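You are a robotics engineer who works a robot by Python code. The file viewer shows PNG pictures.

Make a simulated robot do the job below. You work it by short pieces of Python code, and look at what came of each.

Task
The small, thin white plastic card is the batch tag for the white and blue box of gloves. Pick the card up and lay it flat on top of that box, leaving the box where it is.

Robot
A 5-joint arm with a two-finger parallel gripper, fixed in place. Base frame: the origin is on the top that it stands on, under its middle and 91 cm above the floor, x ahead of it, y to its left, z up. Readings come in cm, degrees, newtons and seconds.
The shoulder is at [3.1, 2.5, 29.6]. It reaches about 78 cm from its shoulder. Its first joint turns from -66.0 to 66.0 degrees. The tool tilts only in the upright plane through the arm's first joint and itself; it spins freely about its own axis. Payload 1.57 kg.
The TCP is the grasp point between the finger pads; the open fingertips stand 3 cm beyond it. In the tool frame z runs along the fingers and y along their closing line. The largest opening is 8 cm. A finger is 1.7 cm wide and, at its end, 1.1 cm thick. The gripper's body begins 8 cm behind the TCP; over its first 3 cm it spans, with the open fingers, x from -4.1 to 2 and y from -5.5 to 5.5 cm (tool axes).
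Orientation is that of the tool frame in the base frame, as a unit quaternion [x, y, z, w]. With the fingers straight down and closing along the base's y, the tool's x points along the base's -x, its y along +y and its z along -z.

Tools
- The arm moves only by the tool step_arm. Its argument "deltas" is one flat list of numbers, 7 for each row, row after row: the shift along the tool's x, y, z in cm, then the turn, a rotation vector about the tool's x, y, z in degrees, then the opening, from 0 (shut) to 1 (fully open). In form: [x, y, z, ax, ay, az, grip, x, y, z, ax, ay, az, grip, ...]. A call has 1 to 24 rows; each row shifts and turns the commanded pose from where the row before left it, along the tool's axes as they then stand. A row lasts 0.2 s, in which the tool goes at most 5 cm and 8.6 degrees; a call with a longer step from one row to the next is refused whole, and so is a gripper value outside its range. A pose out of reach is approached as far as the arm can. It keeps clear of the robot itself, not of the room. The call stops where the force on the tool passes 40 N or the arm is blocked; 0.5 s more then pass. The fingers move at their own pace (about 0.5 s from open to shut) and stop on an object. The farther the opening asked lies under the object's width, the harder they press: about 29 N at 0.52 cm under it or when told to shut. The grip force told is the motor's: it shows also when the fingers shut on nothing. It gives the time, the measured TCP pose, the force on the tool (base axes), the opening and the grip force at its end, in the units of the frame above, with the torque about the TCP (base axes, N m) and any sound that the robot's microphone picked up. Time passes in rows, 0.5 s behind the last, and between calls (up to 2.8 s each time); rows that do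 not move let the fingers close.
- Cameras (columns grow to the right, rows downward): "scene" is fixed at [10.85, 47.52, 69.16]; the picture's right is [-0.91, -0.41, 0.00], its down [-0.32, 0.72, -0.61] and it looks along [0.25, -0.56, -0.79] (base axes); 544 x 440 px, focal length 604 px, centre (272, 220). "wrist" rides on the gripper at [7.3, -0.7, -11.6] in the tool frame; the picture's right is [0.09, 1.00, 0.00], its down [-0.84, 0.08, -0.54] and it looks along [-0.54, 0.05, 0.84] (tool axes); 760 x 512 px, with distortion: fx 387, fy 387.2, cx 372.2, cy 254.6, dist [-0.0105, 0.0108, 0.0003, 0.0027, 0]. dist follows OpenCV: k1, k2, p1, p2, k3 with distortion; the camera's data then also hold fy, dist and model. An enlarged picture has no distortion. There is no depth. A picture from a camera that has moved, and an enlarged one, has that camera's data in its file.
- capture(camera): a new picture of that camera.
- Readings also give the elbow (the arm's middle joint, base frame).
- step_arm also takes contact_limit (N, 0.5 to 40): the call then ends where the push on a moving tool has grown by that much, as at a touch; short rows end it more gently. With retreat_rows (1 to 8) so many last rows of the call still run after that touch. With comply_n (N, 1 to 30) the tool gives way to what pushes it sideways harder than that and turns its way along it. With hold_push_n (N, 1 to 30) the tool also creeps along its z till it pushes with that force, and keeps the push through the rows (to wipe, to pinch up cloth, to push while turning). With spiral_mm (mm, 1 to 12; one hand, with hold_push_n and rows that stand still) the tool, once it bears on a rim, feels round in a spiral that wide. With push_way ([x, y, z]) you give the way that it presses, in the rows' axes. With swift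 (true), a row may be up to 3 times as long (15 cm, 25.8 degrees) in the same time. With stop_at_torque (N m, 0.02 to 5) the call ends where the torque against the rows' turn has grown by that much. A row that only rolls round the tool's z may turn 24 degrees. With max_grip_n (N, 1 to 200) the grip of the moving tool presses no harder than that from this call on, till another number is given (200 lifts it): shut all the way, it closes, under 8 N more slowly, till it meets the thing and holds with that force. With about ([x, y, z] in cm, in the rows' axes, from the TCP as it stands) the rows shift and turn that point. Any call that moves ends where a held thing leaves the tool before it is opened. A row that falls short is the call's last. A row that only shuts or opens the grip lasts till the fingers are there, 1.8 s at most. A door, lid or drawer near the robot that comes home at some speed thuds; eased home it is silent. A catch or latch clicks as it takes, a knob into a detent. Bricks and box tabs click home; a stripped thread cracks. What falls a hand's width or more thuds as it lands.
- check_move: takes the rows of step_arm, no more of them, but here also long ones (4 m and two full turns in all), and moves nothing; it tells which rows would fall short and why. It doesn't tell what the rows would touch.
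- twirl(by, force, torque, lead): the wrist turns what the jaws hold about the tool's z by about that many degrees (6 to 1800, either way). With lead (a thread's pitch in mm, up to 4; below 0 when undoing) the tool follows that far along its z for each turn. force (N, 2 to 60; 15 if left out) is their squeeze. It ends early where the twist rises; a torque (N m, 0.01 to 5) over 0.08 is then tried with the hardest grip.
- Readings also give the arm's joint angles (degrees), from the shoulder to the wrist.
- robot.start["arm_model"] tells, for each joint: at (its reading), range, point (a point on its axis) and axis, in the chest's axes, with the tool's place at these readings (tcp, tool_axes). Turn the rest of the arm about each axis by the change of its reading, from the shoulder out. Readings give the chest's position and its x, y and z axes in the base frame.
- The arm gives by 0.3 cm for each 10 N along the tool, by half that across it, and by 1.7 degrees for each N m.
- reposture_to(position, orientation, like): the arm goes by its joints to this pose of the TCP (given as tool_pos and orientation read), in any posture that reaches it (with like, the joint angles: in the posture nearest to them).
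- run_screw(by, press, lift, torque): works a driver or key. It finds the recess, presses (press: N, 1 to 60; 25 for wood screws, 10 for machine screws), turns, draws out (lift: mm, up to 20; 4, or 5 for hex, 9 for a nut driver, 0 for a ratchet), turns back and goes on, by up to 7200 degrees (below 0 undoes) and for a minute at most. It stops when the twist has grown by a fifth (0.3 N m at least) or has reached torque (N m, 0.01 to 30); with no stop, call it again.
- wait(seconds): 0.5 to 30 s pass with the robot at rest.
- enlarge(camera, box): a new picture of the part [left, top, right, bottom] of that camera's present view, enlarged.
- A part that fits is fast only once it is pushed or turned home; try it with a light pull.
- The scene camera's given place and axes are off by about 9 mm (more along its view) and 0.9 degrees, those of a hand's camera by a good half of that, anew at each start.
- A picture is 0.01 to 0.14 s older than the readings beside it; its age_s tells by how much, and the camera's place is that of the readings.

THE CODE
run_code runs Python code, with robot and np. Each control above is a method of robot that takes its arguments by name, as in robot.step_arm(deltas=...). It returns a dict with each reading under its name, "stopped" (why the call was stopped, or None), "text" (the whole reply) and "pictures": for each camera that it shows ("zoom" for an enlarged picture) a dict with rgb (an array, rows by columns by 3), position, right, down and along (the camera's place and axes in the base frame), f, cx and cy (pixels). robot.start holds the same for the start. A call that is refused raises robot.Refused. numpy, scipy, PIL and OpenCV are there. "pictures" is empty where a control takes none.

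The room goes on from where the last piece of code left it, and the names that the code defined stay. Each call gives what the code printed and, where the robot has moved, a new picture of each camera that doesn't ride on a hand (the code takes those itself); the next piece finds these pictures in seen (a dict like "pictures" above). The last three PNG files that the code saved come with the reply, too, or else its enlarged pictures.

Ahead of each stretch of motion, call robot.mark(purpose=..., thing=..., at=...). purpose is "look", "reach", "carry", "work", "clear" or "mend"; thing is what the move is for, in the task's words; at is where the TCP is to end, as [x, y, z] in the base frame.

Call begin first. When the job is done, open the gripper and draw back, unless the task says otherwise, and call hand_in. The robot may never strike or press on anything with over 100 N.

Request:
begin()

```text
The code runs in /workdir/runs/start0.
t: 0.0
tool_pos: [34.39, 27.47, 27.99]
orientation: [0.0, 1.0, 0.0, 0.0]
ft_force: [0.4, 0.6, -0.9]
torque: [0.01, 0.0, 0.0]
grip_width: 8.0
grip_force: 0.0
joint angles: [-38.7, 17.2, 0.0, 84.9, 0.0, 78.0, 38.7]
elbow: [10.81, 8.51, 53.66]
chest position: [0.07, -0.11, 29.59]
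chest axes: [[1.0, -0.0004, 0.0], [0.0004, 1.0, 0.0], [0.0, 0.0, 1.0]]
at 0 s; pictures: scene
```

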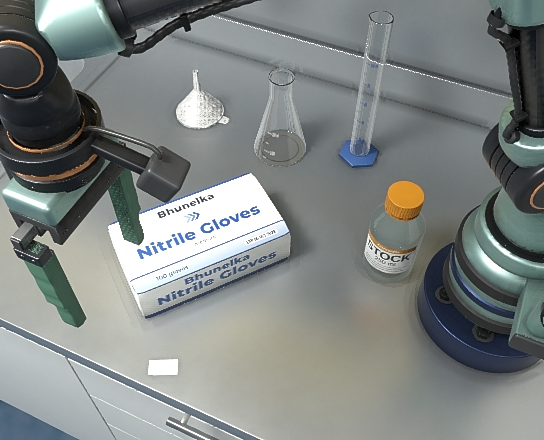

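```python
import numpy as np
from PIL import Image
print(robot.start.keys())
print(robot.start.get("arm_model"))
print(robot.start["text"])
for k,v in robot.start["pictures"].items():
    print(k,{a:b for a,b in v.items() if a!='rgb'})
w=robot.capture(camera="wrist")
print(w["text"])
P=w["pictures"]["wrist"]; print({a:b for a,b in P.items() if a!='rgb'})
Image.fromarray(P["rgb"]).save("w0.png")
z=robot.enlarge(camera="scene",box=[110,320,220,410])
Z=z["pictures"]["zoom"]; print({a:b for a,b in Z.items() if a!='rgb'},Z["rgb"].shape)
Image.fromarray(Z["rgb"]).save("z0.png")
z=robot.enlarge(camera="scene",box=[90,150,310,330])
Z2=z["pictures"]["zoom"]; print({a:b for a,b in Z2.items() if a!='rgb'},Z2["rgb"].shape)
Image.fromarray(Z2["rgb"]).save("z1.png")
```

```text
dict_keys(['stopped', 'text', 't', 'tool_pos', 'orientation', 'ft_force', 'torque', 'grip_width', 'grip_force', 'joint angles', 'elbow', 'chest position', 'chest axes', 'pictures', 'arm_model'])
{'at': [-38.7, 17.16, 0.0, 84.86, 0.0, 77.97, 38.71], 'range': [[-64.0, 64.0], [-84.0, 118.0], [0.0, 0.0], [2.0, 147.0], [0.0, 0.0], [-107.0, 124.0], [-172.0, 172.0]], 'point': [[0.0, 0.0, -10.6], [3.12, 2.5, 0.0], [4.9, 3.93, 7.39], [10.83, 8.68, 23.91], [18.6, 14.91, 24.23], [34.3, 27.48, 19.95], [34.3, 27.48, 13.95]], 'axis': [[0.0, 0.0, -1.0], [-0.6253, 0.7804, 0.0], [0.0, 0.0, 0.0], [-0.6253, 0.7804, 0.0], [0.0, 0.0, 0.0], [-0.6253, 0.7804, 0.0], [0.0002, 0.0002, -1.0]], 'slides': [False, False, False, False, False, False, False], 'tcp': [34.3, 27.49, -1.55], 'tool_axes': [[-1.0, 0.0001, -0.0002], [0.0001, 1.0, 0.0002], [0.0002, 0.0002, -1.0]]}
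t: 0.0
tool_pos: [34.39, 27.47, 27.99]
orientation: [0.0, 1.0, 0.0, 0.0]
ft_force: [0.4, 0.6, -0.9]
torque: [0.01, 0.0, 0.0]
grip_width: 8.0
grip_force: 0.0
joint angles: [-38.7, 17.2, 0.0, 84.9, 0.0, 78.0, 38.7]
elbow: [10.81, 8.51, 53.66]
chest position: [0.07, -0.11, 29.59]
chest axes: [[1.0, -0.0004, 0.0], [0.0004, 1.0, 0.0], [0.0, 0.0, 1.0]]
scene {'position': array([10.85, 47.52, 69.16]), 'right': array([-0.9133, -0.4074,  0.    ]), 'down': array([-0.3229,  0.7238, -0.6097]), 'along': array([ 0.2484, -0.5569, -0.7926]), 'f': 604.4, 'cx': 272.0, 'cy': 220.0, 'age_s': 0.084}
wrist {'position': array([27.1 , 26.84, 39.57]), 'right': array([-0.092 ,  0.9958,  0.0015]), 'down': array([0.8364, 0.0765, 0.5428]), 'along': array([ 0.5403,  0.0511, -0.8398]), 'f': 387.0, 'cx': 372.2, 'cy': 254.6, 'fy': 387.2, 'dist': array([-0.0105,  0.0108,  0.0003,  0.0027,  0.    ]), 'model': 'radial', 'age_s': 0.042}
taken
{'position': array([27.1 , 26.84, 39.57]), 'right': array([-0.092 ,  0.9958,  0.0015]), 'down': array([0.8364, 0.0765, 0.5428]), 'along': array([ 0.5403,  0.0511, -0.8398]), 'f': 387.0, 'cx': 372.2, 'cy': 254.6, 'fy': 387.2, 'dist': array([-0.0105,  0.0108,  0.0003,  0.0027,  0.    ]), 'model': 'radial', 'age_s': 0.042}
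{'position': array([10.85, 47.52, 69.16]), 'right': array([-0.9133, -0.4074,  0.    ]), 'down': array([-0.3229,  0.7238, -0.6097]), 'along': array([ 0.2484, -0.5569, -0.7926]), 'f': 2955.1, 'cx': 795.1, 'cy': -488.9, 'age_s': 0.084} (440, 544, 3)
{'position': array([10.85, 47.52, 69.16]), 'right': array([-0.9133, -0.4074,  0.    ]), 'down': array([-0.3229,  0.7238, -0.6097]), 'along': array([ 0.2484, -0.5569, -0.7926]), 'f': 1477.5, 'cx': 448.0, 'cy': 171.1, 'age_s': 0.084} (440, 544, 3)
at 0 s; pictures: w0.png, z0.png, z1.png
```

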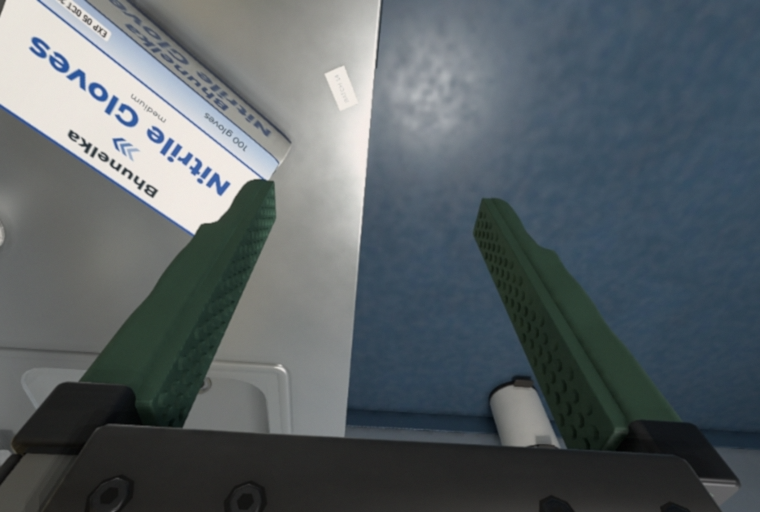

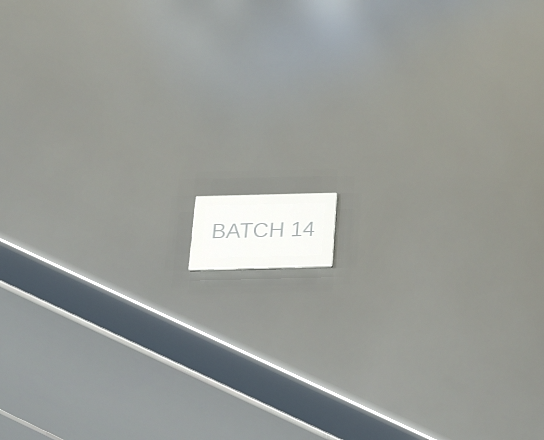

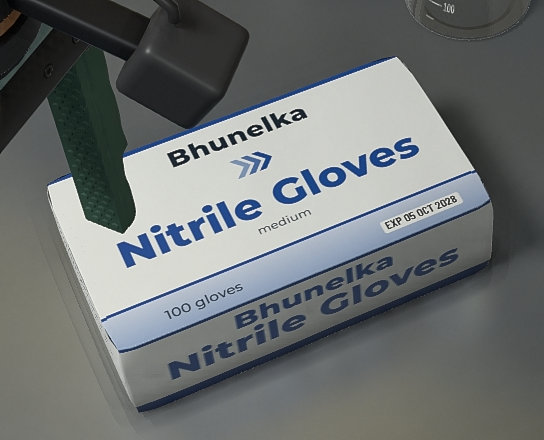

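```python
def ray(P,u,v):
    import cv2
    if 'dist' in P:
        K=np.array([[P['f'],0,P['cx']],[0,P['fy'],P['cy']],[0,0,1]])
        x,y=cv2.undistortPoints(np.array([[[u,v]]],float),K,np.array(P['dist']))[0,0]
    else:
        x=(u-P['cx'])/P['f']; y=(v-P['cy'])/P['f']
    d=np.array(P['along'])+x*np.array(P['right'])+y*np.array(P['down'])
    return np.array(P['position'],float),d/np.linalg.norm(d)
def onz(P,u,v,z=0):
    o,d=ray(P,u,v); return o+d*(z-o[2])/d[2]
def tri(a,b):
    (o1,d1),(o2,d2)=a,b
    t=np.linalg.lstsq(np.c_[d1,-d2],o2-o1,rcond=None)[0]
    p=o1+t[0]*d1;q=o2+t[1]*d2
    return (p+q)/2,np.linalg.norm(p-q)
def proj(P,p):
    d=np.array(p)-P['position']; z=d@P['along']
    return P['cx']+P['f']*(d@P['right'])/z, P['cy']+P['f']*(d@P['down'])/z
np.set_printoptions(precision=2,suppress=True)
S=robot.start['pictures']['scene']
for u,v in [(196,196),(338,193),(333,266),(189,270)]:
    print(onz(Z,u,v))
a=robot.enlarge(camera="wrist",box=[300,50,390,125]);WZ=a['pictures']['zoom'];Image.fromarray(WZ['rgb']).save('wz0.png')
print({a:b for a,b in WZ.items() if a!='rgb'},WZ['rgb'].shape)
a=robot.enlarge(camera="scene",box=[140,347,188,387]);Z3=a['pictures']['zoom'];Image.fromarray(Z3['rgb']).save('z3.png')
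print({a:b for a,b in Z3.items() if a!='rgb'},Z3['rgb'].shape)
a=robot.enlarge(camera="wrist",box=[0,0,380,256]);WZ2=a['pictures']['zoom'];Image.fromarray(WZ2['rgb']).save('wz2.png')
print({a:b for a,b in WZ2.items() if a!='rgb'},WZ2['rgb'].shape)
```

```text
[37.41 24.82  0.  ]
[34.2 23.3  0. ]
[33.36 25.04  0.  ]
[36.56 26.57  0.  ]
{'position': array([27.1 , 26.84, 39.57]), 'right': array([-0.09,  1.  ,  0.  ]), 'down': array([0.84, 0.08, 0.54]), 'along': array([ 0.54,  0.05, -0.84]), 'f': 2615.4, 'cx': 565.9, 'cy': 1387.1, 'age_s': 0.042} (511, 760, 3)
{'position': array([10.85, 47.52, 69.16]), 'right': array([-0.91, -0.41,  0.  ]), 'down': array([-0.32,  0.72, -0.61]), 'along': array([ 0.25, -0.56, -0.79]), 'f': 6648.9, 'cx': 1460.0, 'cy': -1397.0, 'age_s': 0.084} (440, 544, 3)
{'position': array([27.1 , 26.84, 39.57]), 'right': array([-0.09,  1.  ,  0.  ]), 'down': array([0.84, 0.08, 0.54]), 'along': array([ 0.54,  0.05, -0.84]), 'f': 767.8, 'cx': 744.3, 'cy': 507.8, 'age_s': 0.042} (511, 760, 3)
at 0 s; pictures: wz0.png, z3.png, wz2.png
```

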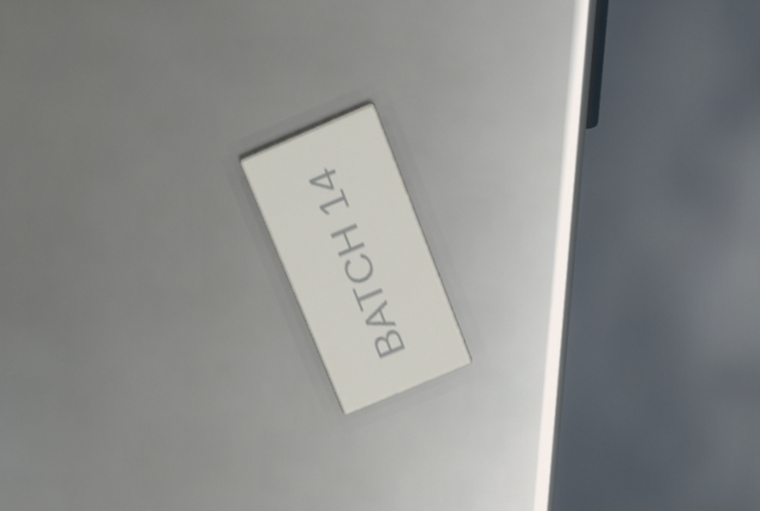

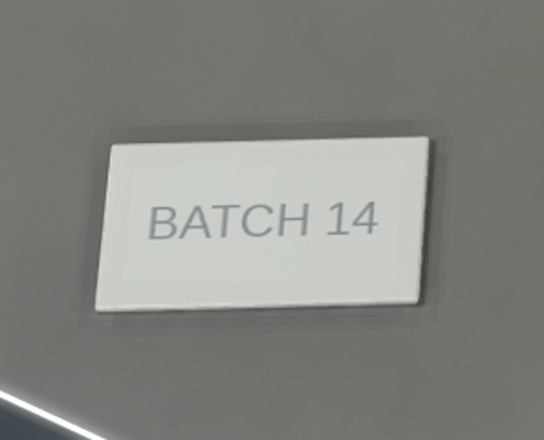

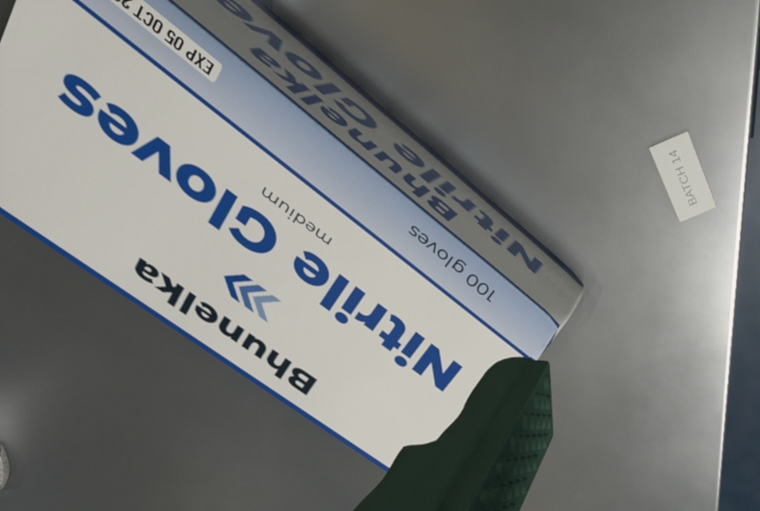

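```python
sc=[(111,144),(429,137),(418,302),(95,309)]  # TL(B side top), TR, BR, BL
wc=[(345,413),(241,159),(374,103),(472,361)]
for s,w_ in zip(sc,wc):
    print(onz(Z3,*s,0.1),onz(WZ,*w_,0.1),tri(ray(Z3,*s),ray(WZ,*w_)))
C=np.array([onz(WZ,*w_,0.1) for w_ in wc]); print(C.mean(0),[np.linalg.norm(C[i]-C[(i+1)%4]) for i in range(4)])
d=(C[0]-C[1]+C[3]-C[2]); print(np.degrees(np.arctan2(d[1],d[0])))
C2=np.array([onz(Z3,*w_,0.1) for w_ in sc]); print(C2.mean(0),[np.linalg.norm(C2[i]-C2[(i+1)%4]) for i in range(4)])
d=(C2[0]-C2[1]+C2[3]-C2[2]); print(np.degrees(np.arctan2(d[1],d[0])))
print('box')
# corner top front-left ; bottom front-left; letter features
for s,w_ in [((119,350),(559,325)),((139,411),(584,287)),((383,228),(213,80)),((263,231),(332,241)),((168,310),(492,292))]:
    print(tri(ray(Z2,*s),ray(WZ2,*w_)))
print('edge',[onz(WZ,*p) for p in [(590,10),(550,500)]],[onz(Z,*p) for p in [(0,240),(430,438)]])
```

```text
[37.39 24.86  0.1 ] [36.06 24.51  0.1 ] (array([36.42, 24.89,  1.07]), np.float64(1.3022559878494142))
[34.2  23.34  0.1 ] [32.83 22.93  0.1 ] (array([33.14, 23.48,  1.62]), np.float64(1.3341632547045237))
[33.35 25.08  0.1 ] [31.97 24.72  0.1 ] (array([32.32, 25.19,  1.61]), np.float64(1.328002409120382))
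[36.54 26.6   0.1 ] [35.18 26.29  0.1 ] (array([35.54, 26.63,  1.17]), np.float64(1.3138380217703098))
[34.01 24.61  0.1 ] [np.float64(3.5955411864425817), np.float64(1.9872946260831181), np.float64(3.5765395617793154), np.float64(1.9861657659137082)]
26.112819713348063
[35.37 24.97  0.1 ] [np.float64(3.529969861180646), np.float64(1.937218053016312), np.float64(3.5284137133371516), np.float64(1.9346289276079538)]
25.373384625645
box
(array([40.07, 19.98,  6.54]), np.float64(1.2102002540330088))
(array([40.1 , 20.07,  0.58]), np.float64(1.0937644467087668))
(array([30.6 , 10.39, 10.88]), np.float64(1.0829608366697885))
(array([35.76, 12.87, 10.5 ]), np.float64(0.9323391621825399))
(array([38.08, 17.93,  8.73]), np.float64(1.303504338739969))
edge [array([30.58, 27.54,  0.  ]), array([37.04, 27.58,  0.  ])] [array([41.25, 27.81,  0.  ]), array([29.12, 27.87,  0.  ])]
at 0 s; pictures: none, as the robot has not moved
```

```python
a=robot.enlarge(camera="scene",box=[10,230,130,340]);F1=a['pictures']['zoom'];Image.fromarray(F1['rgb']).save('f1.png')
a=robot.enlarge(camera="scene",box=[90,170,190,255]);F2=a['pictures']['zoom'];Image.fromarray(F2['rgb']).save('f2.png')
a=robot.enlarge(camera="wrist",box=[200,130,560,300]);F3=a['pictures']['zoom'];Image.fromarray(F3['rgb']).save('f3.png')
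for F in (F1,F2,F3): print({a:b for a,b in F.items() if a!='rgb'},F['rgb'].shape)
t=np.array([34.39,27.47,27.99])
for sy in (1,-1):
  for dx in (-.85,.85):
    for yy in (4,5.1):
      p=t+[dx,sy*yy,-3]
      print(sy,dx,yy,np.round(proj(F1 if sy>0 else F2,p),1),np.round(proj(F3,p),1))
```

```text
{'position': array([10.85, 47.52, 69.16]), 'right': array([-0.91, -0.41,  0.  ]), 'down': array([-0.32,  0.72, -0.61]), 'along': array([ 0.25, -0.56, -0.79]), 'f': 2417.8, 'cx': 1080.0, 'cy': -40.0, 'age_s': 0.084} (440, 544, 3)
{'position': array([10.85, 47.52, 69.16]), 'right': array([-0.91, -0.41,  0.  ]), 'down': array([-0.32,  0.72, -0.61]), 'along': array([ 0.25, -0.56, -0.79]), 'f': 3128.9, 'cx': 955.3, 'cy': 258.8, 'age_s': 0.084} (440, 544, 3)
{'position': array([27.1 , 26.84, 39.57]), 'right': array([-0.09,  1.  ,  0.  ]), 'down': array([0.84, 0.08, 0.54]), 'along': array([ 0.54,  0.05, -0.84]), 'f': 815.4, 'cx': 365.1, 'cy': 339.3, 'age_s': 0.042} (511, 760, 3)
1 -0.85 4 [388.4 349.5] [569.3 228.3]
1 -0.85 5.1 [357.6 393.6] [624.3 232.9]
1 0.85 4 [319.1 319.6] [550.6 303. ]
1 0.85 5.1 [287.8 363.1] [602.7 307.2]
-1 -0.85 4 [322.7 386. ] [156.9 193.3]
-1 -0.85 5.1 [355.5 339. ] [ 98.5 188.3]
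-1 0.85 4 [238.4 353.5] [160.8 271.8]
-1 0.85 5.1 [271.9 307.2] [105.7 267.4]
at 0 s; pictures: f1.png, f2.png, f3.png
```

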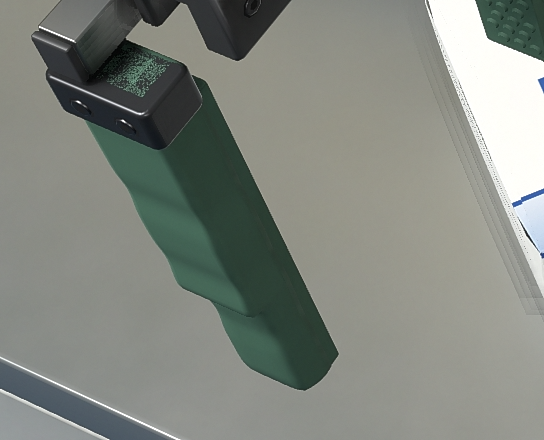

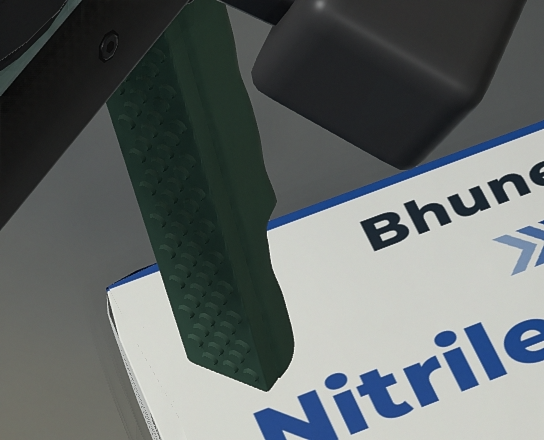

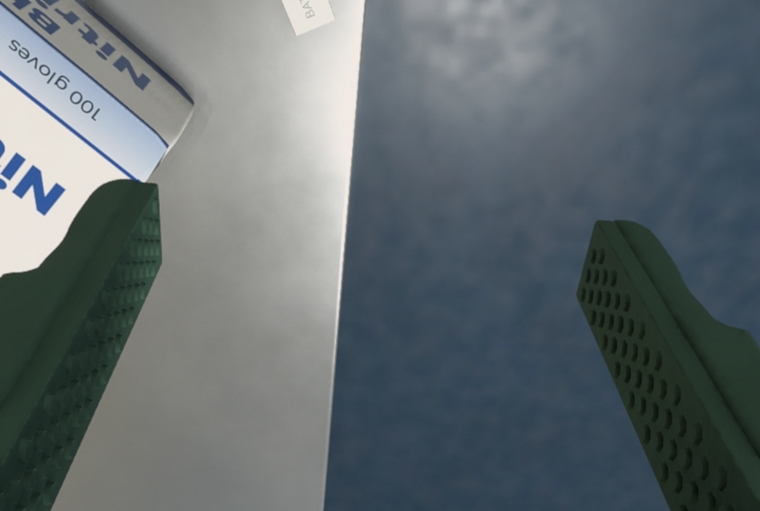

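```python
from scipy.spatial.transform import Rotation as Rot
from scipy.optimize import least_squares
# box bottom front corners in scene, top corners
for nm,s in [('botFL',(139,411)),('botFR',(491,262))]:
    print(nm,onz(Z2,*s,0))
for h in (5,6,7,8):
    print(h,[onz(Z2,*s,h) for s in [(119,350),(492,203),(397,57),(48,184)]])
print('wrist bot',onz(WZ2,584,287,0),onz(WZ2,252,0,0))
for h in (5,6,7,8):
    print(h,[onz(WZ2,*s,h) for s in [(559,325),(170,0),(0,210),(388,468)]])
a=robot.enlarge(camera="scene",box=[95,210,185,325]);B1=a['pictures']['zoom'];Image.fromarray(B1['rgb']).save('b1.png')
a=robot.enlarge(camera="scene",box=[220,165,310,275]);B2=a['pictures']['zoom'];Image.fromarray(B2['rgb']).save('b2.png')
a=robot.enlarge(camera="wrist",box=[220,110,320,190]);B3=a['pictures']['zoom'];Image.fromarray(B3['rgb']).save('b3.png')
```

```text
botFL [40.87 20.05  0.  ]
botFR [27.68  3.84  0.  ]
5 [array([41.41, 19.49,  5.  ]), array([27.91,  3.45,  5.  ]), array([37.09, -4.01,  5.  ]), array([50.48, 12.12,  5.  ])]
6 [array([40.93, 19.93,  6.  ]), array([27.64,  4.14,  6.  ]), array([36.68, -3.2 ,  6.  ]), array([49.86, 12.67,  6.  ])]
7 [array([40.46, 20.36,  7.  ]), array([27.38,  4.83,  7.  ]), array([36.27, -2.4 ,  7.  ]), array([49.24, 13.22,  7.  ])]
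8 [array([39.98, 20.8 ,  8.  ]), array([27.11,  5.51,  8.  ]), array([35.86, -1.6 ,  8.  ]), array([48.63, 13.77,  8.  ])]
wrist bot [39.77 19.74  0.  ] [28.62  5.8   0.  ]
5 [array([40.06, 19.44,  5.  ]), array([28.71,  5.4 ,  5.  ]), array([37.13, -4.18,  5.  ]), array([48.58, 10.32,  5.  ])]
6 [array([39.68, 19.66,  6.  ]), array([28.67,  6.02,  6.  ]), array([36.84, -3.29,  6.  ]), array([47.96, 10.8 ,  6.  ])]
7 [array([39.31, 19.87,  7.  ]), array([28.62,  6.64,  7.  ]), array([36.55, -2.39,  7.  ]), array([47.33, 11.28,  7.  ])]
8 [array([38.93, 20.08,  8.  ]), array([28.57,  7.26,  8.  ]), array([36.26, -1.49,  8.  ]), array([46.71, 11.76,  8.  ])]
at 0 s; pictures: b1.png, b2.png, b3.png
```

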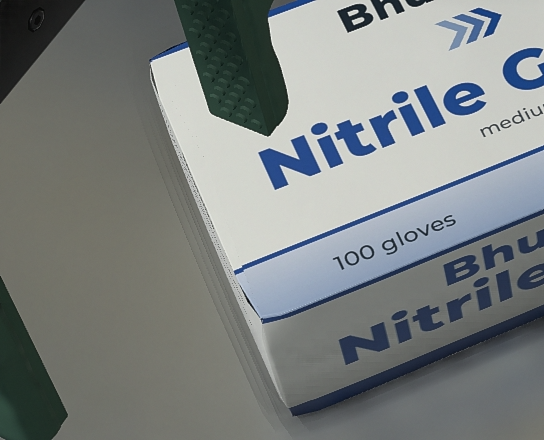

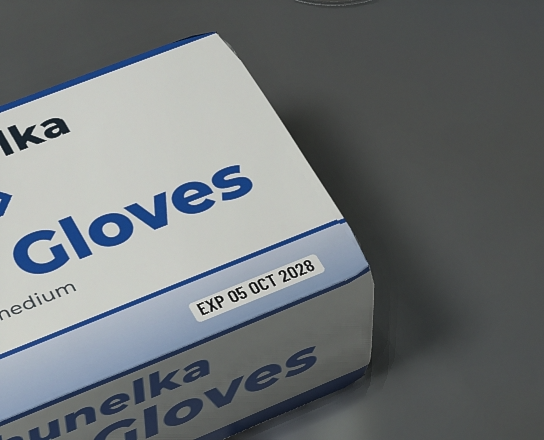

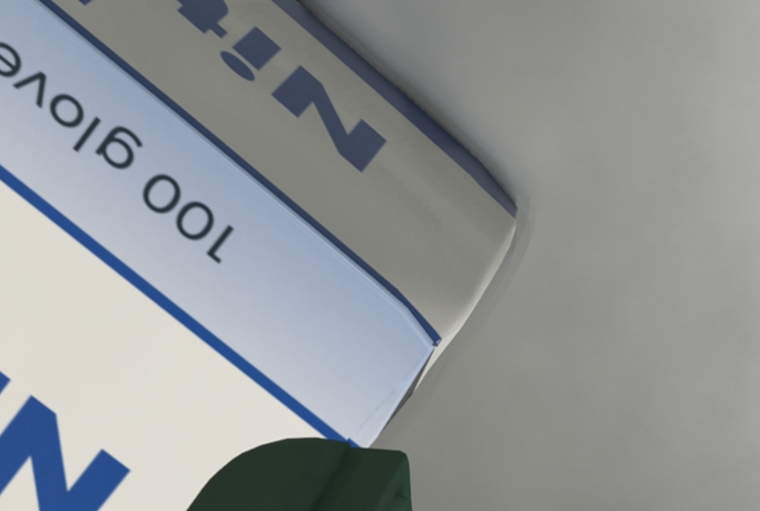

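```python
R0=Rot.from_quat([0,1,0,0])
def Rdown(yaw): return Rot.from_euler('z',yaw,degrees=True)*R0
st={'p':np.array(robot.start['tool_pos'],float),'R':Rot.from_quat(robot.start['orientation']),'g':1.0}
def rows_from(poses,p0,Rr):
    out=[]
    for p,R,g in poses:
        out+=list(Rr.inv().apply(np.array(p)-p0))+list(np.degrees((Rr.inv()*R).as_rotvec()))+[float(g)]
        p0=np.array(p);Rr=R
    return [float(x) for x in out]
def line(p1,R1,g1,n,ease=True):
    p0,Ra,g0=st['p'],st['R'],st['g']; rv=(Ra.inv()*R1).as_rotvec(); L=[]
    for i in range(1,n+1):
        s=i/n
        if ease: s=s*s*(3-2*s)
        L.append((p0+(np.array(p1)-p0)*s,Ra*Rot.from_rotvec(rv*s),g0+(g1-g0)*s))
    return L
def run(poses,**kw):
    r=robot.step_arm(deltas=rows_from(poses,st['p'],st['R']),**kw)
    print(r['text'])
    if r['stopped']:
        st.update(p=np.array(r['tool_pos'],float),R=Rot.from_quat(r['orientation']),g=poses[-1][2])
    else:
        st.update(p=np.array(poses[-1][0],float),R=poses[-1][1],g=poses[-1][2])
    return r
tgt=[34.15,24.65,8.0]
L=line(tgt,Rdown(26),0.45,10)
print(robot.check_move(deltas=rows_from(L,st['p'],st['R']))['text'])
robot.mark(purpose="reach",thing="white plastic card",at=[34.15,24.65,3.0])
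r=run(L)
W1=robot.capture(camera="wrist")['pictures']['wrist'];Image.fromarray(W1['rgb']).save('w1.png')
u,v=proj(W1,[34.15,24.65,0]);print(u,v)
WZ1=robot.enlarge(camera="wrist",box=[int(u-110),int(v-60),int(u+110),int(v+110)])['pictures']['zoom'];Image.fromarray(WZ1['rgb']).save('wz1.png')
print({a:b for a,b in WZ1.items() if a!='rgb'})
```

```text
every row is in reach
t: 2.9
tool_pos: [34.05, 24.67, 8.04]
orientation: [-0.225, 0.974, 0.0, -0.001]
ft_force: [0.6, -0.1, -0.4]
torque: [-0.03, 0.0, -0.01]
grip_width: 3.66
grip_force: 0.1
joint angles: [-35.9, 32.5, 0.0, 104.7, 0.0, 42.9, 9.8]
elbow: [16.16, 11.77, 50.12]
joints allow a turn about the tool's z of: [160.0, -180.0]
chest position: [0.07, -0.11, 29.59]
chest axes: [[1.0, 0.0, 0.0], [0.0, 1.0, 0.0], [0.0, 0.0, 1.0]]
369.3529008717209 168.62590810952088
{'position': array([27.88, 21.01, 19.65]), 'right': array([-0.52,  0.85, -0.  ]), 'down': array([0.72, 0.44, 0.54]), 'along': array([ 0.46,  0.28, -0.84]), 'f': 1160.0, 'cx': 390.7, 'cy': 440.7, 'age_s': 0.028}
at 3 s; pictures: scene, w1.png, wz1.png
```

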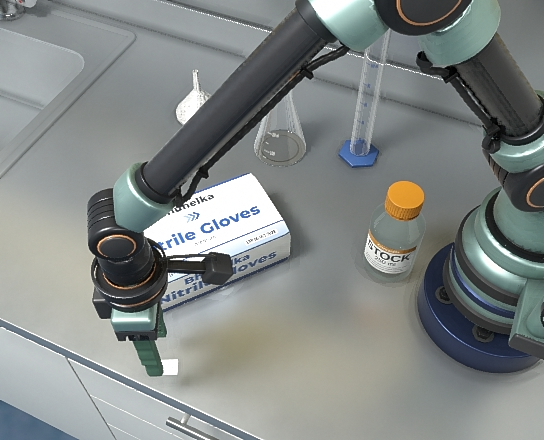

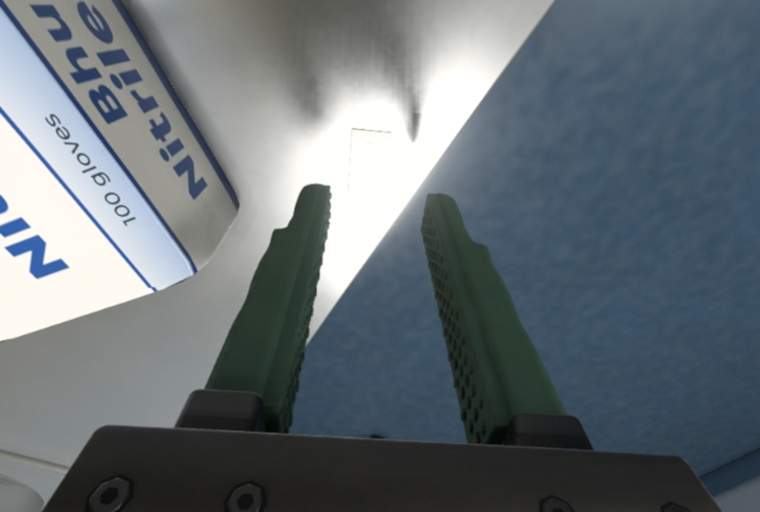

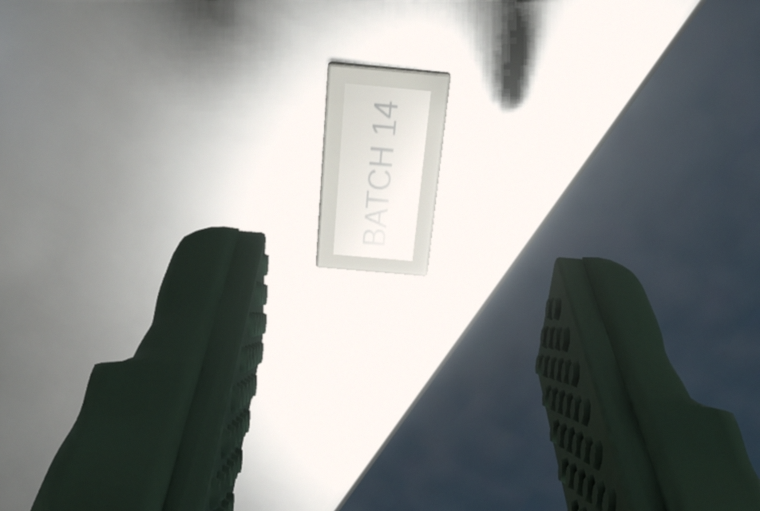

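```python
wc1=[(317,266),(329,64),(450,74),(427,275)]
C1=np.array([onz(WZ1,*w_,0.1) for w_ in wc1]); print(C1,C1.mean(0),[np.linalg.norm(C1[i]-C1[(i+1)%4]) for i in range(4)])
d=(C1[0]-C1[1]+C1[3]-C1[2]); print(np.degrees(np.arctan2(d[1],d[0])))
for a_,b_ in zip(wc,wc1): print(tri(ray(WZ,*a_),ray(WZ1,*b_)))
p1=np.array(r['tool_pos']);R1=Rot.from_quat(r['orientation'])
for sy in (1,-1):
  for dx in (.85,-.85):
    print(sy,dx,np.round(proj(WZ1,p1+R1.apply([dx,sy*1.83,3])),1))
a=robot.enlarge(camera="scene",box=[120,320,200,395]);S1=a['pictures']['zoom'];Image.fromarray(S1['rgb']).save('s1.png')
for sy in (1,-1):
  for dx in (.85,-.85):
    print(sy,dx,np.round(proj(S1,p1+R1.apply([dx,sy*1.83,3])),1))
a=robot.enlarge(camera="wrist",box=[290,170,470,290]);F4=a['pictures']['zoom'];Image.fromarray(F4['rgb']).save('f4.png')
for sy in (1,-1):
  for dx in (.85,-.85):
    print(sy,dx,np.round(proj(F4,p1+R1.apply([dx,sy*1.83,3])),1))
a=robot.enlarge(camera="wrist",box=[330,120,410,210]);F5=a['pictures']['zoom'];Image.fromarray(F5['rgb']).save('f5.png')
```

```text
[[36.09 24.43  0.1 ]
 [32.82 22.82  0.1 ]
 [31.91 24.62  0.1 ]
 [35.2  26.24  0.1 ]] [34.01 24.53  0.1 ] [np.float64(3.6454057125179906), np.float64(2.0173087136114205), np.float64(3.660337240255341), np.float64(2.0211142992705264)]
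26.284848751327257
(array([36.12, 24.48, -0.05]), np.float64(0.07176985534834211))
(array([32.92, 22.87, -0.36]), np.float64(0.04291758537030964))
(array([32.01, 24.7 , -0.32]), np.float64(0.01732287500370539))
(array([35.21, 26.28,  0.  ]), np.float64(0.03818706145680453))
1 0.85 [524.4 260.9]
1 -0.85 [506.1 369.4]
-1 0.85 [255.2 237.4]
-1 -0.85 [251.7 348.4]
1 0.85 [359.3 270.6]
1 -0.85 [270.6 273.5]
-1 0.85 [371.   97.5]
-1 -0.85 [285.1 100.3]
1 0.85 [536.2 106.3]
1 -0.85 [510.4 259.1]
-1 0.85 [157.1  73.3]
-1 -0.85 [152.1 229.6]
at 3 s; pictures: s1.png, f4.png, f5.png
```

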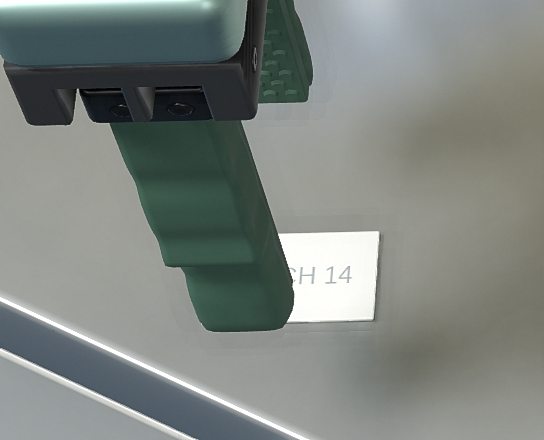

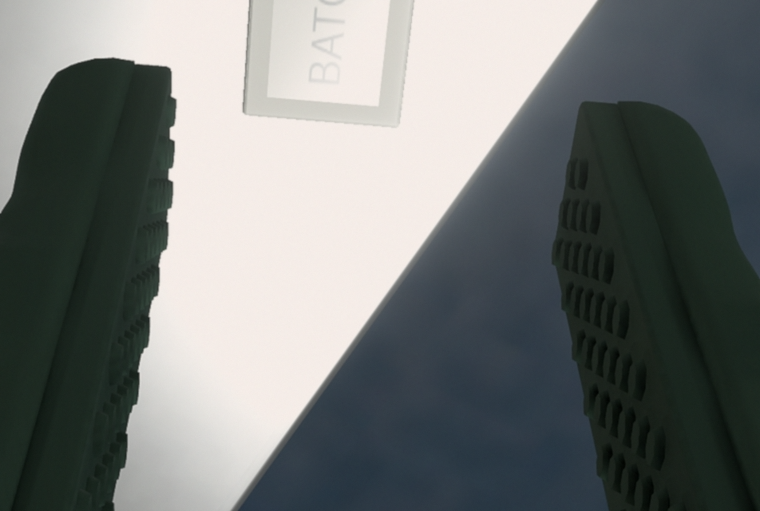

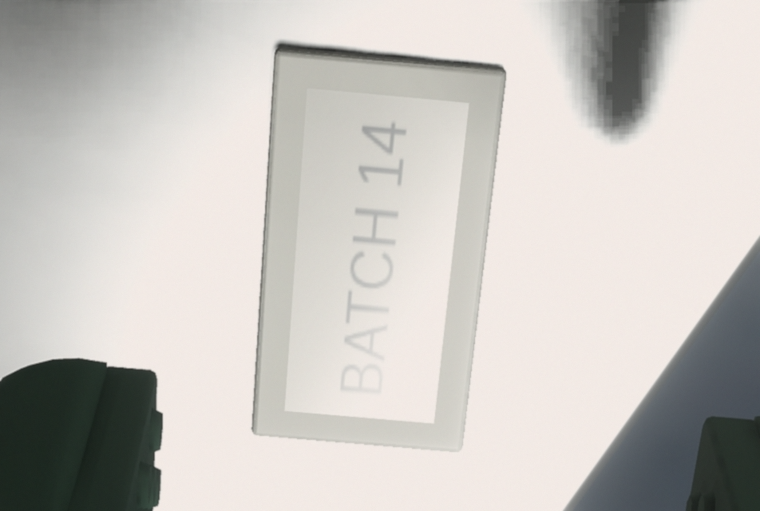

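```python
robot.mark(purpose="reach",thing="white plastic card",at=[34.15,24.28,3.0])
r=run(line([34.17,24.28,3.45],Rdown(26.2),0.38,6))
p2=np.array(r['tool_pos']);R2=Rot.from_quat(r['orientation'])
F6=robot.enlarge(camera="wrist",box=[290,160,470,290])['pictures']['zoom'];Image.fromarray(F6['rgb']).save('f6.png')
S2=robot.enlarge(camera="scene",box=[125,335,205,400])['pictures']['zoom'];Image.fromarray(S2['rgb']).save('s2.png')
```

```text
t: 4.6
tool_pos: [34.11, 24.37, 3.53]
orientation: [-0.225, 0.974, -0.001, -0.001]
ft_force: [-0.1, -0.5, 1.1]
torque: [0.01, 0.0, 0.01]
grip_width: 3.5
grip_force: 0.1
joint angles: [-35.5, 39.4, 0.0, 104.5, 0.0, 36.3, 9.4]
elbow: [18.12, 12.77, 48.17]
joints allow a turn about the tool's z of: [160.0, -180.0]
chest position: [0.07, -0.11, 29.59]
chest axes: [[1.0, 0.0, 0.0], [0.0, 1.0, 0.0], [0.0, 0.0, 1.0]]
at 5 s; pictures: scene, f6.png, s2.png
```

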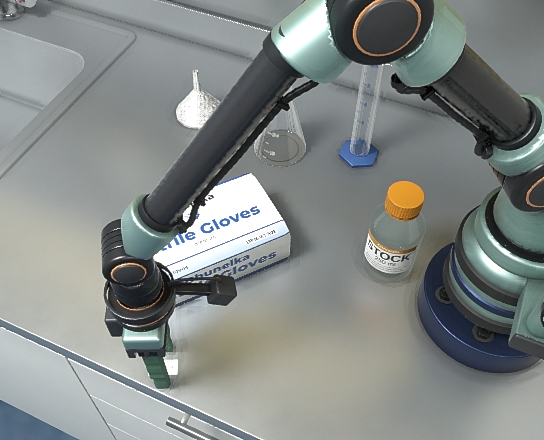

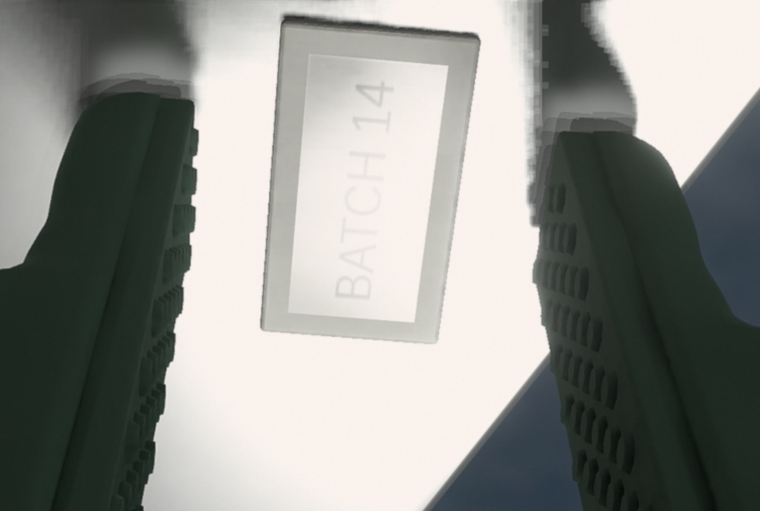

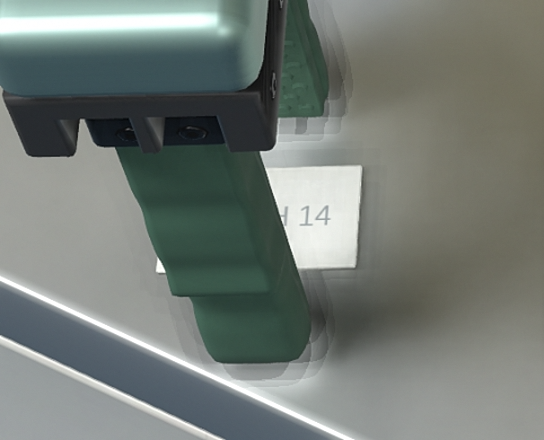

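```python
ax=np.array([np.cos(np.radians(26.2)),np.sin(np.radians(26.2)),0])
p=st['p'].copy()
dz=[0.12,0.1,0.08]+[0.05]*13
L=[];z=p[2]
for i,d_ in enumerate(dz):
    z-=d_; q=p+ax*0.15*min(1,(i+1)/3); q[2]=z
    L.append((q,st['R'],0.38))
r=run(L,contact_limit=2.5)
F7=robot.enlarge(camera="wrist",box=[290,160,470,290])['pictures']['zoom'];Image.fromarray(F7['rgb']).save('f7.png')
S3=robot.enlarge(camera="scene",box=[125,335,205,400])['pictures']['zoom'];Image.fromarray(S3['rgb']).save('s3.png')
```

```text
t: 7.0
tool_pos: [34.28, 24.37, 3.02]
orientation: [-0.225, 0.974, -0.001, -0.001]
ft_force: [-0.3, -0.5, 0.7]
torque: [0.01, 0.01, 0.02]
grip_width: 3.07
grip_force: 0.1
joint angles: [-35.5, 40.4, 0.0, 103.9, 0.0, 35.9, 9.3]
elbow: [18.15, 12.88, 47.9]
joints allow a turn about the tool's z of: [160.0, -180.0]
chest position: [0.07, -0.11, 29.59]
chest axes: [[1.0, 0.0, 0.0], [0.0, 1.0, 0.0], [0.0, 0.0, 1.0]]
stopped in row 9: the force on the tool changed by as much as was asked; the commanded pose now lies on the row's line, as far along as the tool got
at 7 s; pictures: scene, f7.png, s3.png
```

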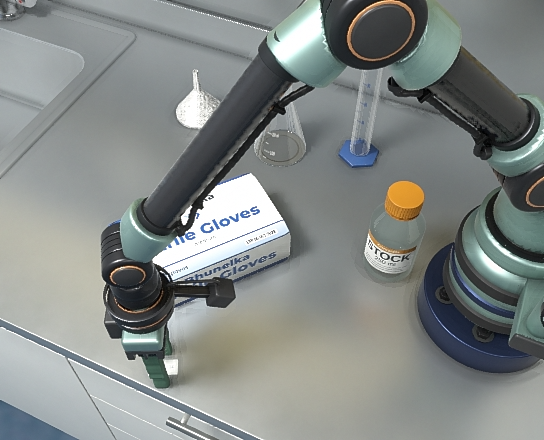

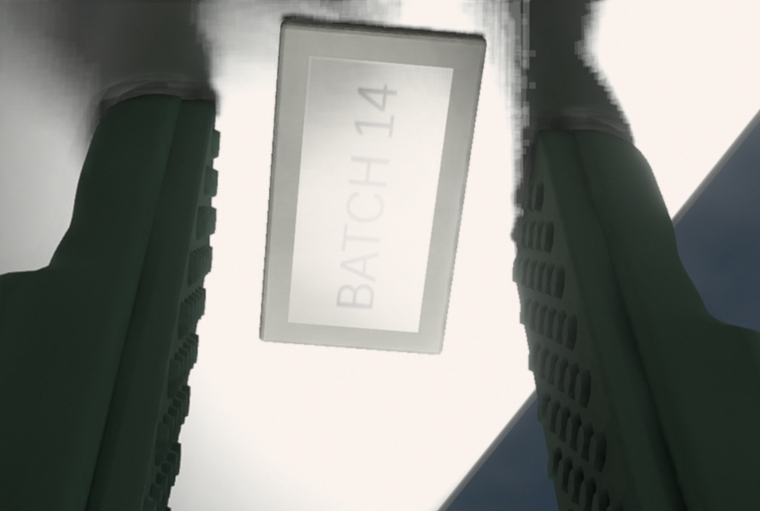

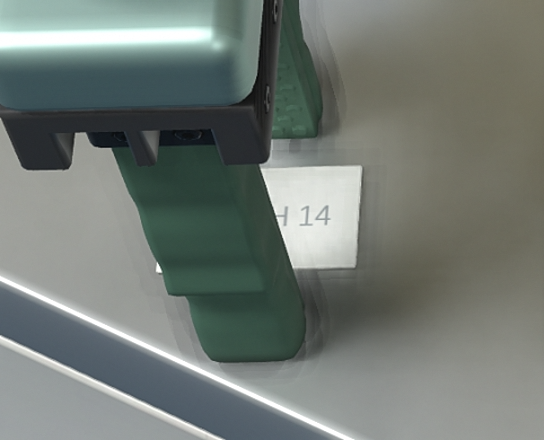

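```python
robot.mark(purpose="reach",thing="white plastic card",at=[34.28,24.37,2.98])
q=st['p']+[0,0,-0.05]
r=run([(q,st['R'],0.38)]+[(q,st['R'],0.0)]*5,max_grip_n=7)
F8=robot.enlarge(camera="wrist",box=[290,160,470,290])['pictures']['zoom'];Image.fromarray(F8['rgb']).save('f8.png')
S4=robot.enlarge(camera="scene",box=[125,335,205,400])['pictures']['zoom'];Image.fromarray(S4['rgb']).save('s4.png')
```

```text
t: 9.2
tool_pos: [34.32, 24.37, 3.02]
orientation: [-0.226, 0.974, 0.0, 0.0]
ft_force: [-1.4, 1.1, 3.6]
mean force: [-1.04, 1.4, 3.07]
torque: [0.06, 0.03, -0.01]
grip_width: 1.96
grip_force: 6.7
joint angles: [-35.4, 40.4, 0.0, 103.9, 0.0, 35.7, 9.2]
elbow: [18.23, 13.21, 47.78]
joints allow a turn about the tool's z of: [160.0, -180.0]
chest position: [0.07, -0.11, 29.59]
chest axes: [[1.0, 0.0, 0.0], [0.0, 1.0, 0.0], [0.0, 0.0, 1.0]]
at 9 s; pictures: scene, f8.png, s4.png
```

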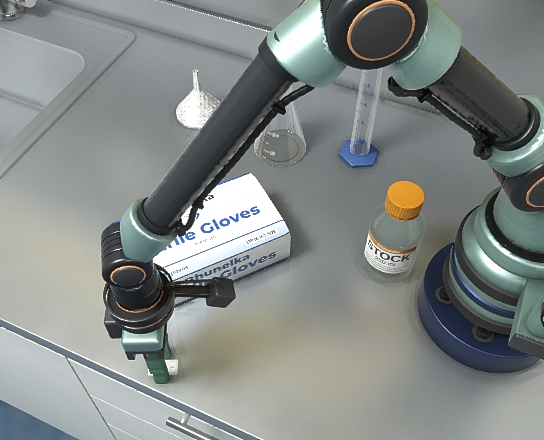

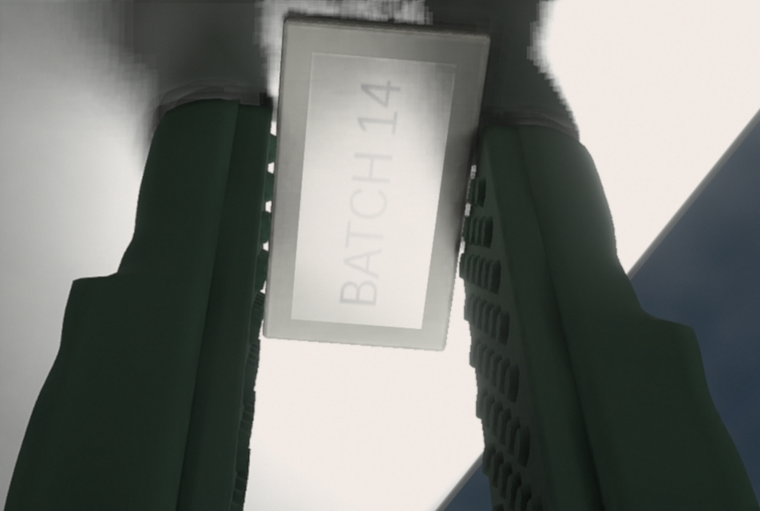

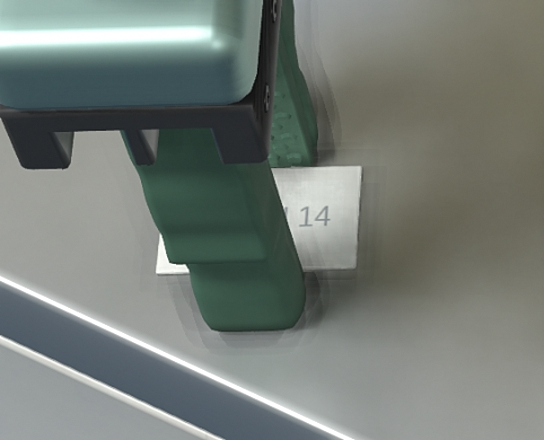

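```python
import cv2
W0=P
def undist_rays(Pc,pts): return [ray(Pc,*p_) for p_ in pts]
# plane sweep between the two wrist views and scene for the box top
def warp(Pc,h,xs,ys,off=np.zeros(3)):
    X,Y=np.meshgrid(xs,ys); pts=np.stack([X,Y,np.full_like(X,h)],-1)-Pc['position']-off
    z=pts@Pc['along']; x=pts@Pc['right']/z; y=pts@Pc['down']/z
    if 'dist' in Pc:
        k1,k2,p1_,p2_,k3=Pc['dist']; r2=x*x+y*y; f=1+k1*r2+k2*r2*r2
        x,y=x*f+2*p1_*x*y+p2_*(r2+2*x*x), y*f+p1_*(r2+2*y*y)+2*p2_*x*y
    u=Pc['cx']+Pc['f']*x; v=Pc['cy']+Pc.get('fy',Pc['f'])*y
    return cv2.remap(Pc['rgb'],u.astype('f4'),v.astype('f4'),cv2.INTER_LINEAR)
xs=np.arange(35,42,0.04);ys=np.arange(11.5,17.5,0.04)
for h in np.arange(5.4,7.6,0.2):
    A=warp(W0,h,xs,ys,np.array([0,-.28,0])).astype('f4').mean(-1);B=warp(W1,h,xs,ys,np.array([.12,-.25,0])).astype('f4').mean(-1)
    m=(A>0)&(B>0); print(round(h,1),round(np.corrcoef(A[m],B[m])[0,1],3),end=' | ')
xs=np.arange(22,54,0.06);ys=np.arange(-8,28,0.06)
im=np.hstack([warp(W0,6.3,xs,ys,np.array([0,-.28,0])),warp(S,6.3,xs,ys,np.array([-1.1,-.6,0]))])
Image.fromarray(im[::-1]).save('top.png')
cs=np.array([onz(Z2,*s,6.3) for s in [(119,350),(492,203),(397,57),(48,184)]])+[-1.15,-.6,0]
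print(cs,cs.mean(0))
```

```text
5.4 0.463 | 5.6 0.458 | 5.8 0.451 | 6.0 0.442 | 6.2 0.435 | 6.4 0.43 | 6.6 0.425 | 6.8 0.432 | 7.0 0.461 | 7.2 0.528 | 7.4 0.576 | [[39.64 19.46  6.3 ]
 [26.41  3.75  6.3 ]
 [35.41 -3.56  6.3 ]
 [48.53 12.23  6.3 ]] [37.5   7.97  6.3 ]
at 9 s; pictures: top.png
```

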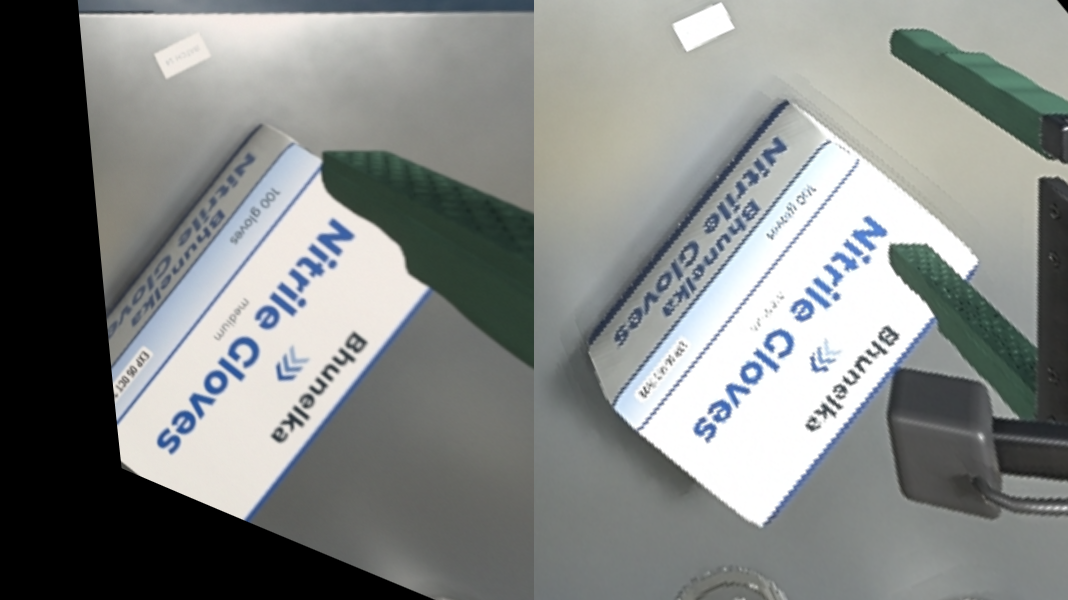

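```python
def hp(A): 
    return A-cv2.GaussianBlur(A,(0,0),8)
for (x0,x1,y0,y1) in [(35.5,39,13,17.5),(38,42,12,16)]:
  xs=np.arange(x0,x1,0.04);ys=np.arange(y0,y1,0.04);print()
  for h in np.arange(6.0,9.6,0.2):
    A=warp(W0,h,xs,ys,np.array([0,-.28,0])).astype('f4').mean(-1);B=warp(W1,h,xs,ys,np.array([.12,-.25,0])).astype('f4').mean(-1)
    m=cv2.erode(((A>0)&(B>0)).astype('u1'),np.ones((25,25)))>0
    print(round(h,1),round(np.corrcoef(hp(A)[m],hp(B)[m])[0,1],2),end=' | ')
xs=np.arange(30,46,0.04);ys=np.arange(6,24,0.04)
im=np.hstack([warp(W0,7.5,xs,ys,np.array([0,-.28,0])),warp(W1,7.5,xs,ys,np.array([.12,-.25,0])),warp(Z2,7.5,xs,ys,np.array([-1.1,-.6,0]))])
Image.fromarray(im[::-1]).save('top.png')
```

```text
6.0 -0.16 | 6.2 -0.15 | 6.4 -0.15 | 6.6 -0.17 | 6.8 -0.18 | 7.0 -0.06 | 7.2 0.3 | 7.4 0.69 | 7.6 0.6 | 7.8 0.12 | 8.0 -0.19 | 8.2 -0.21 | 8.4 -0.16 | 8.6 -0.12 | 8.8 -0.11 | 9.0 -0.12 | 9.2 -0.12 | 9.4 -0.07 | 
6.0 0.07 | 6.2 0.16 | 6.4 0.19 | 6.6 0.19 | 6.8 0.2 | 7.0 0.23 | 7.2 0.31 | 7.4 0.33 | 7.6 0.14 | 7.8 -0.11 | 8.0 -0.22 | 8.2 -0.22 | 8.4 -0.16 | 8.6 -0.08 | 8.8 -0.02 | 9.0 -0.0 | 9.2 -0.01 | 9.4 -0.03 |
at 9 s; pictures: top.png
```

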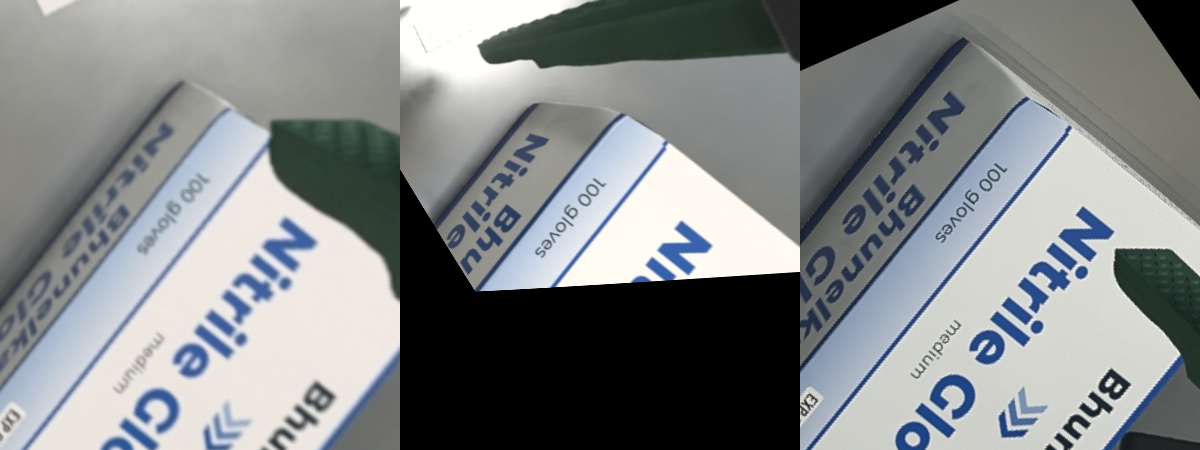

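```python
robot.mark(purpose="carry",thing="white plastic card",at=[37.0,8.3,10.5])
r=run(line(st['p']+[0,0,4.0],st['R'],0.0,6))
F9=robot.enlarge(camera="wrist",box=[290,160,470,290])['pictures']['zoom'];Image.fromarray(F9['rgb']).save('f9.png')
S5=robot.enlarge(camera="scene",box=[115,325,205,400])['pictures']['zoom'];Image.fromarray(S5['rgb']).save('s5.png')
```

```text
t: 10.7
tool_pos: [34.25, 24.35, 7.08]
orientation: [-0.226, 0.974, 0.0, 0.0]
ft_force: [0.3, -0.7, 0.6]
torque: [0.03, 0.04, 0.01]
grip_width: 1.96
grip_force: 7.1
joint angles: [-35.4, 33.9, 0.0, 104.9, 0.0, 41.3, 9.2]
elbow: [16.6, 11.67, 49.6]
joints allow a turn about the tool's z of: [160.0, -180.0]
chest position: [0.07, -0.11, 29.59]
chest axes: [[1.0, 0.0, 0.0], [0.0, 1.0, 0.0], [0.0, 0.0, 1.0]]
at 11 s; pictures: scene, f9.png, s5.png
```

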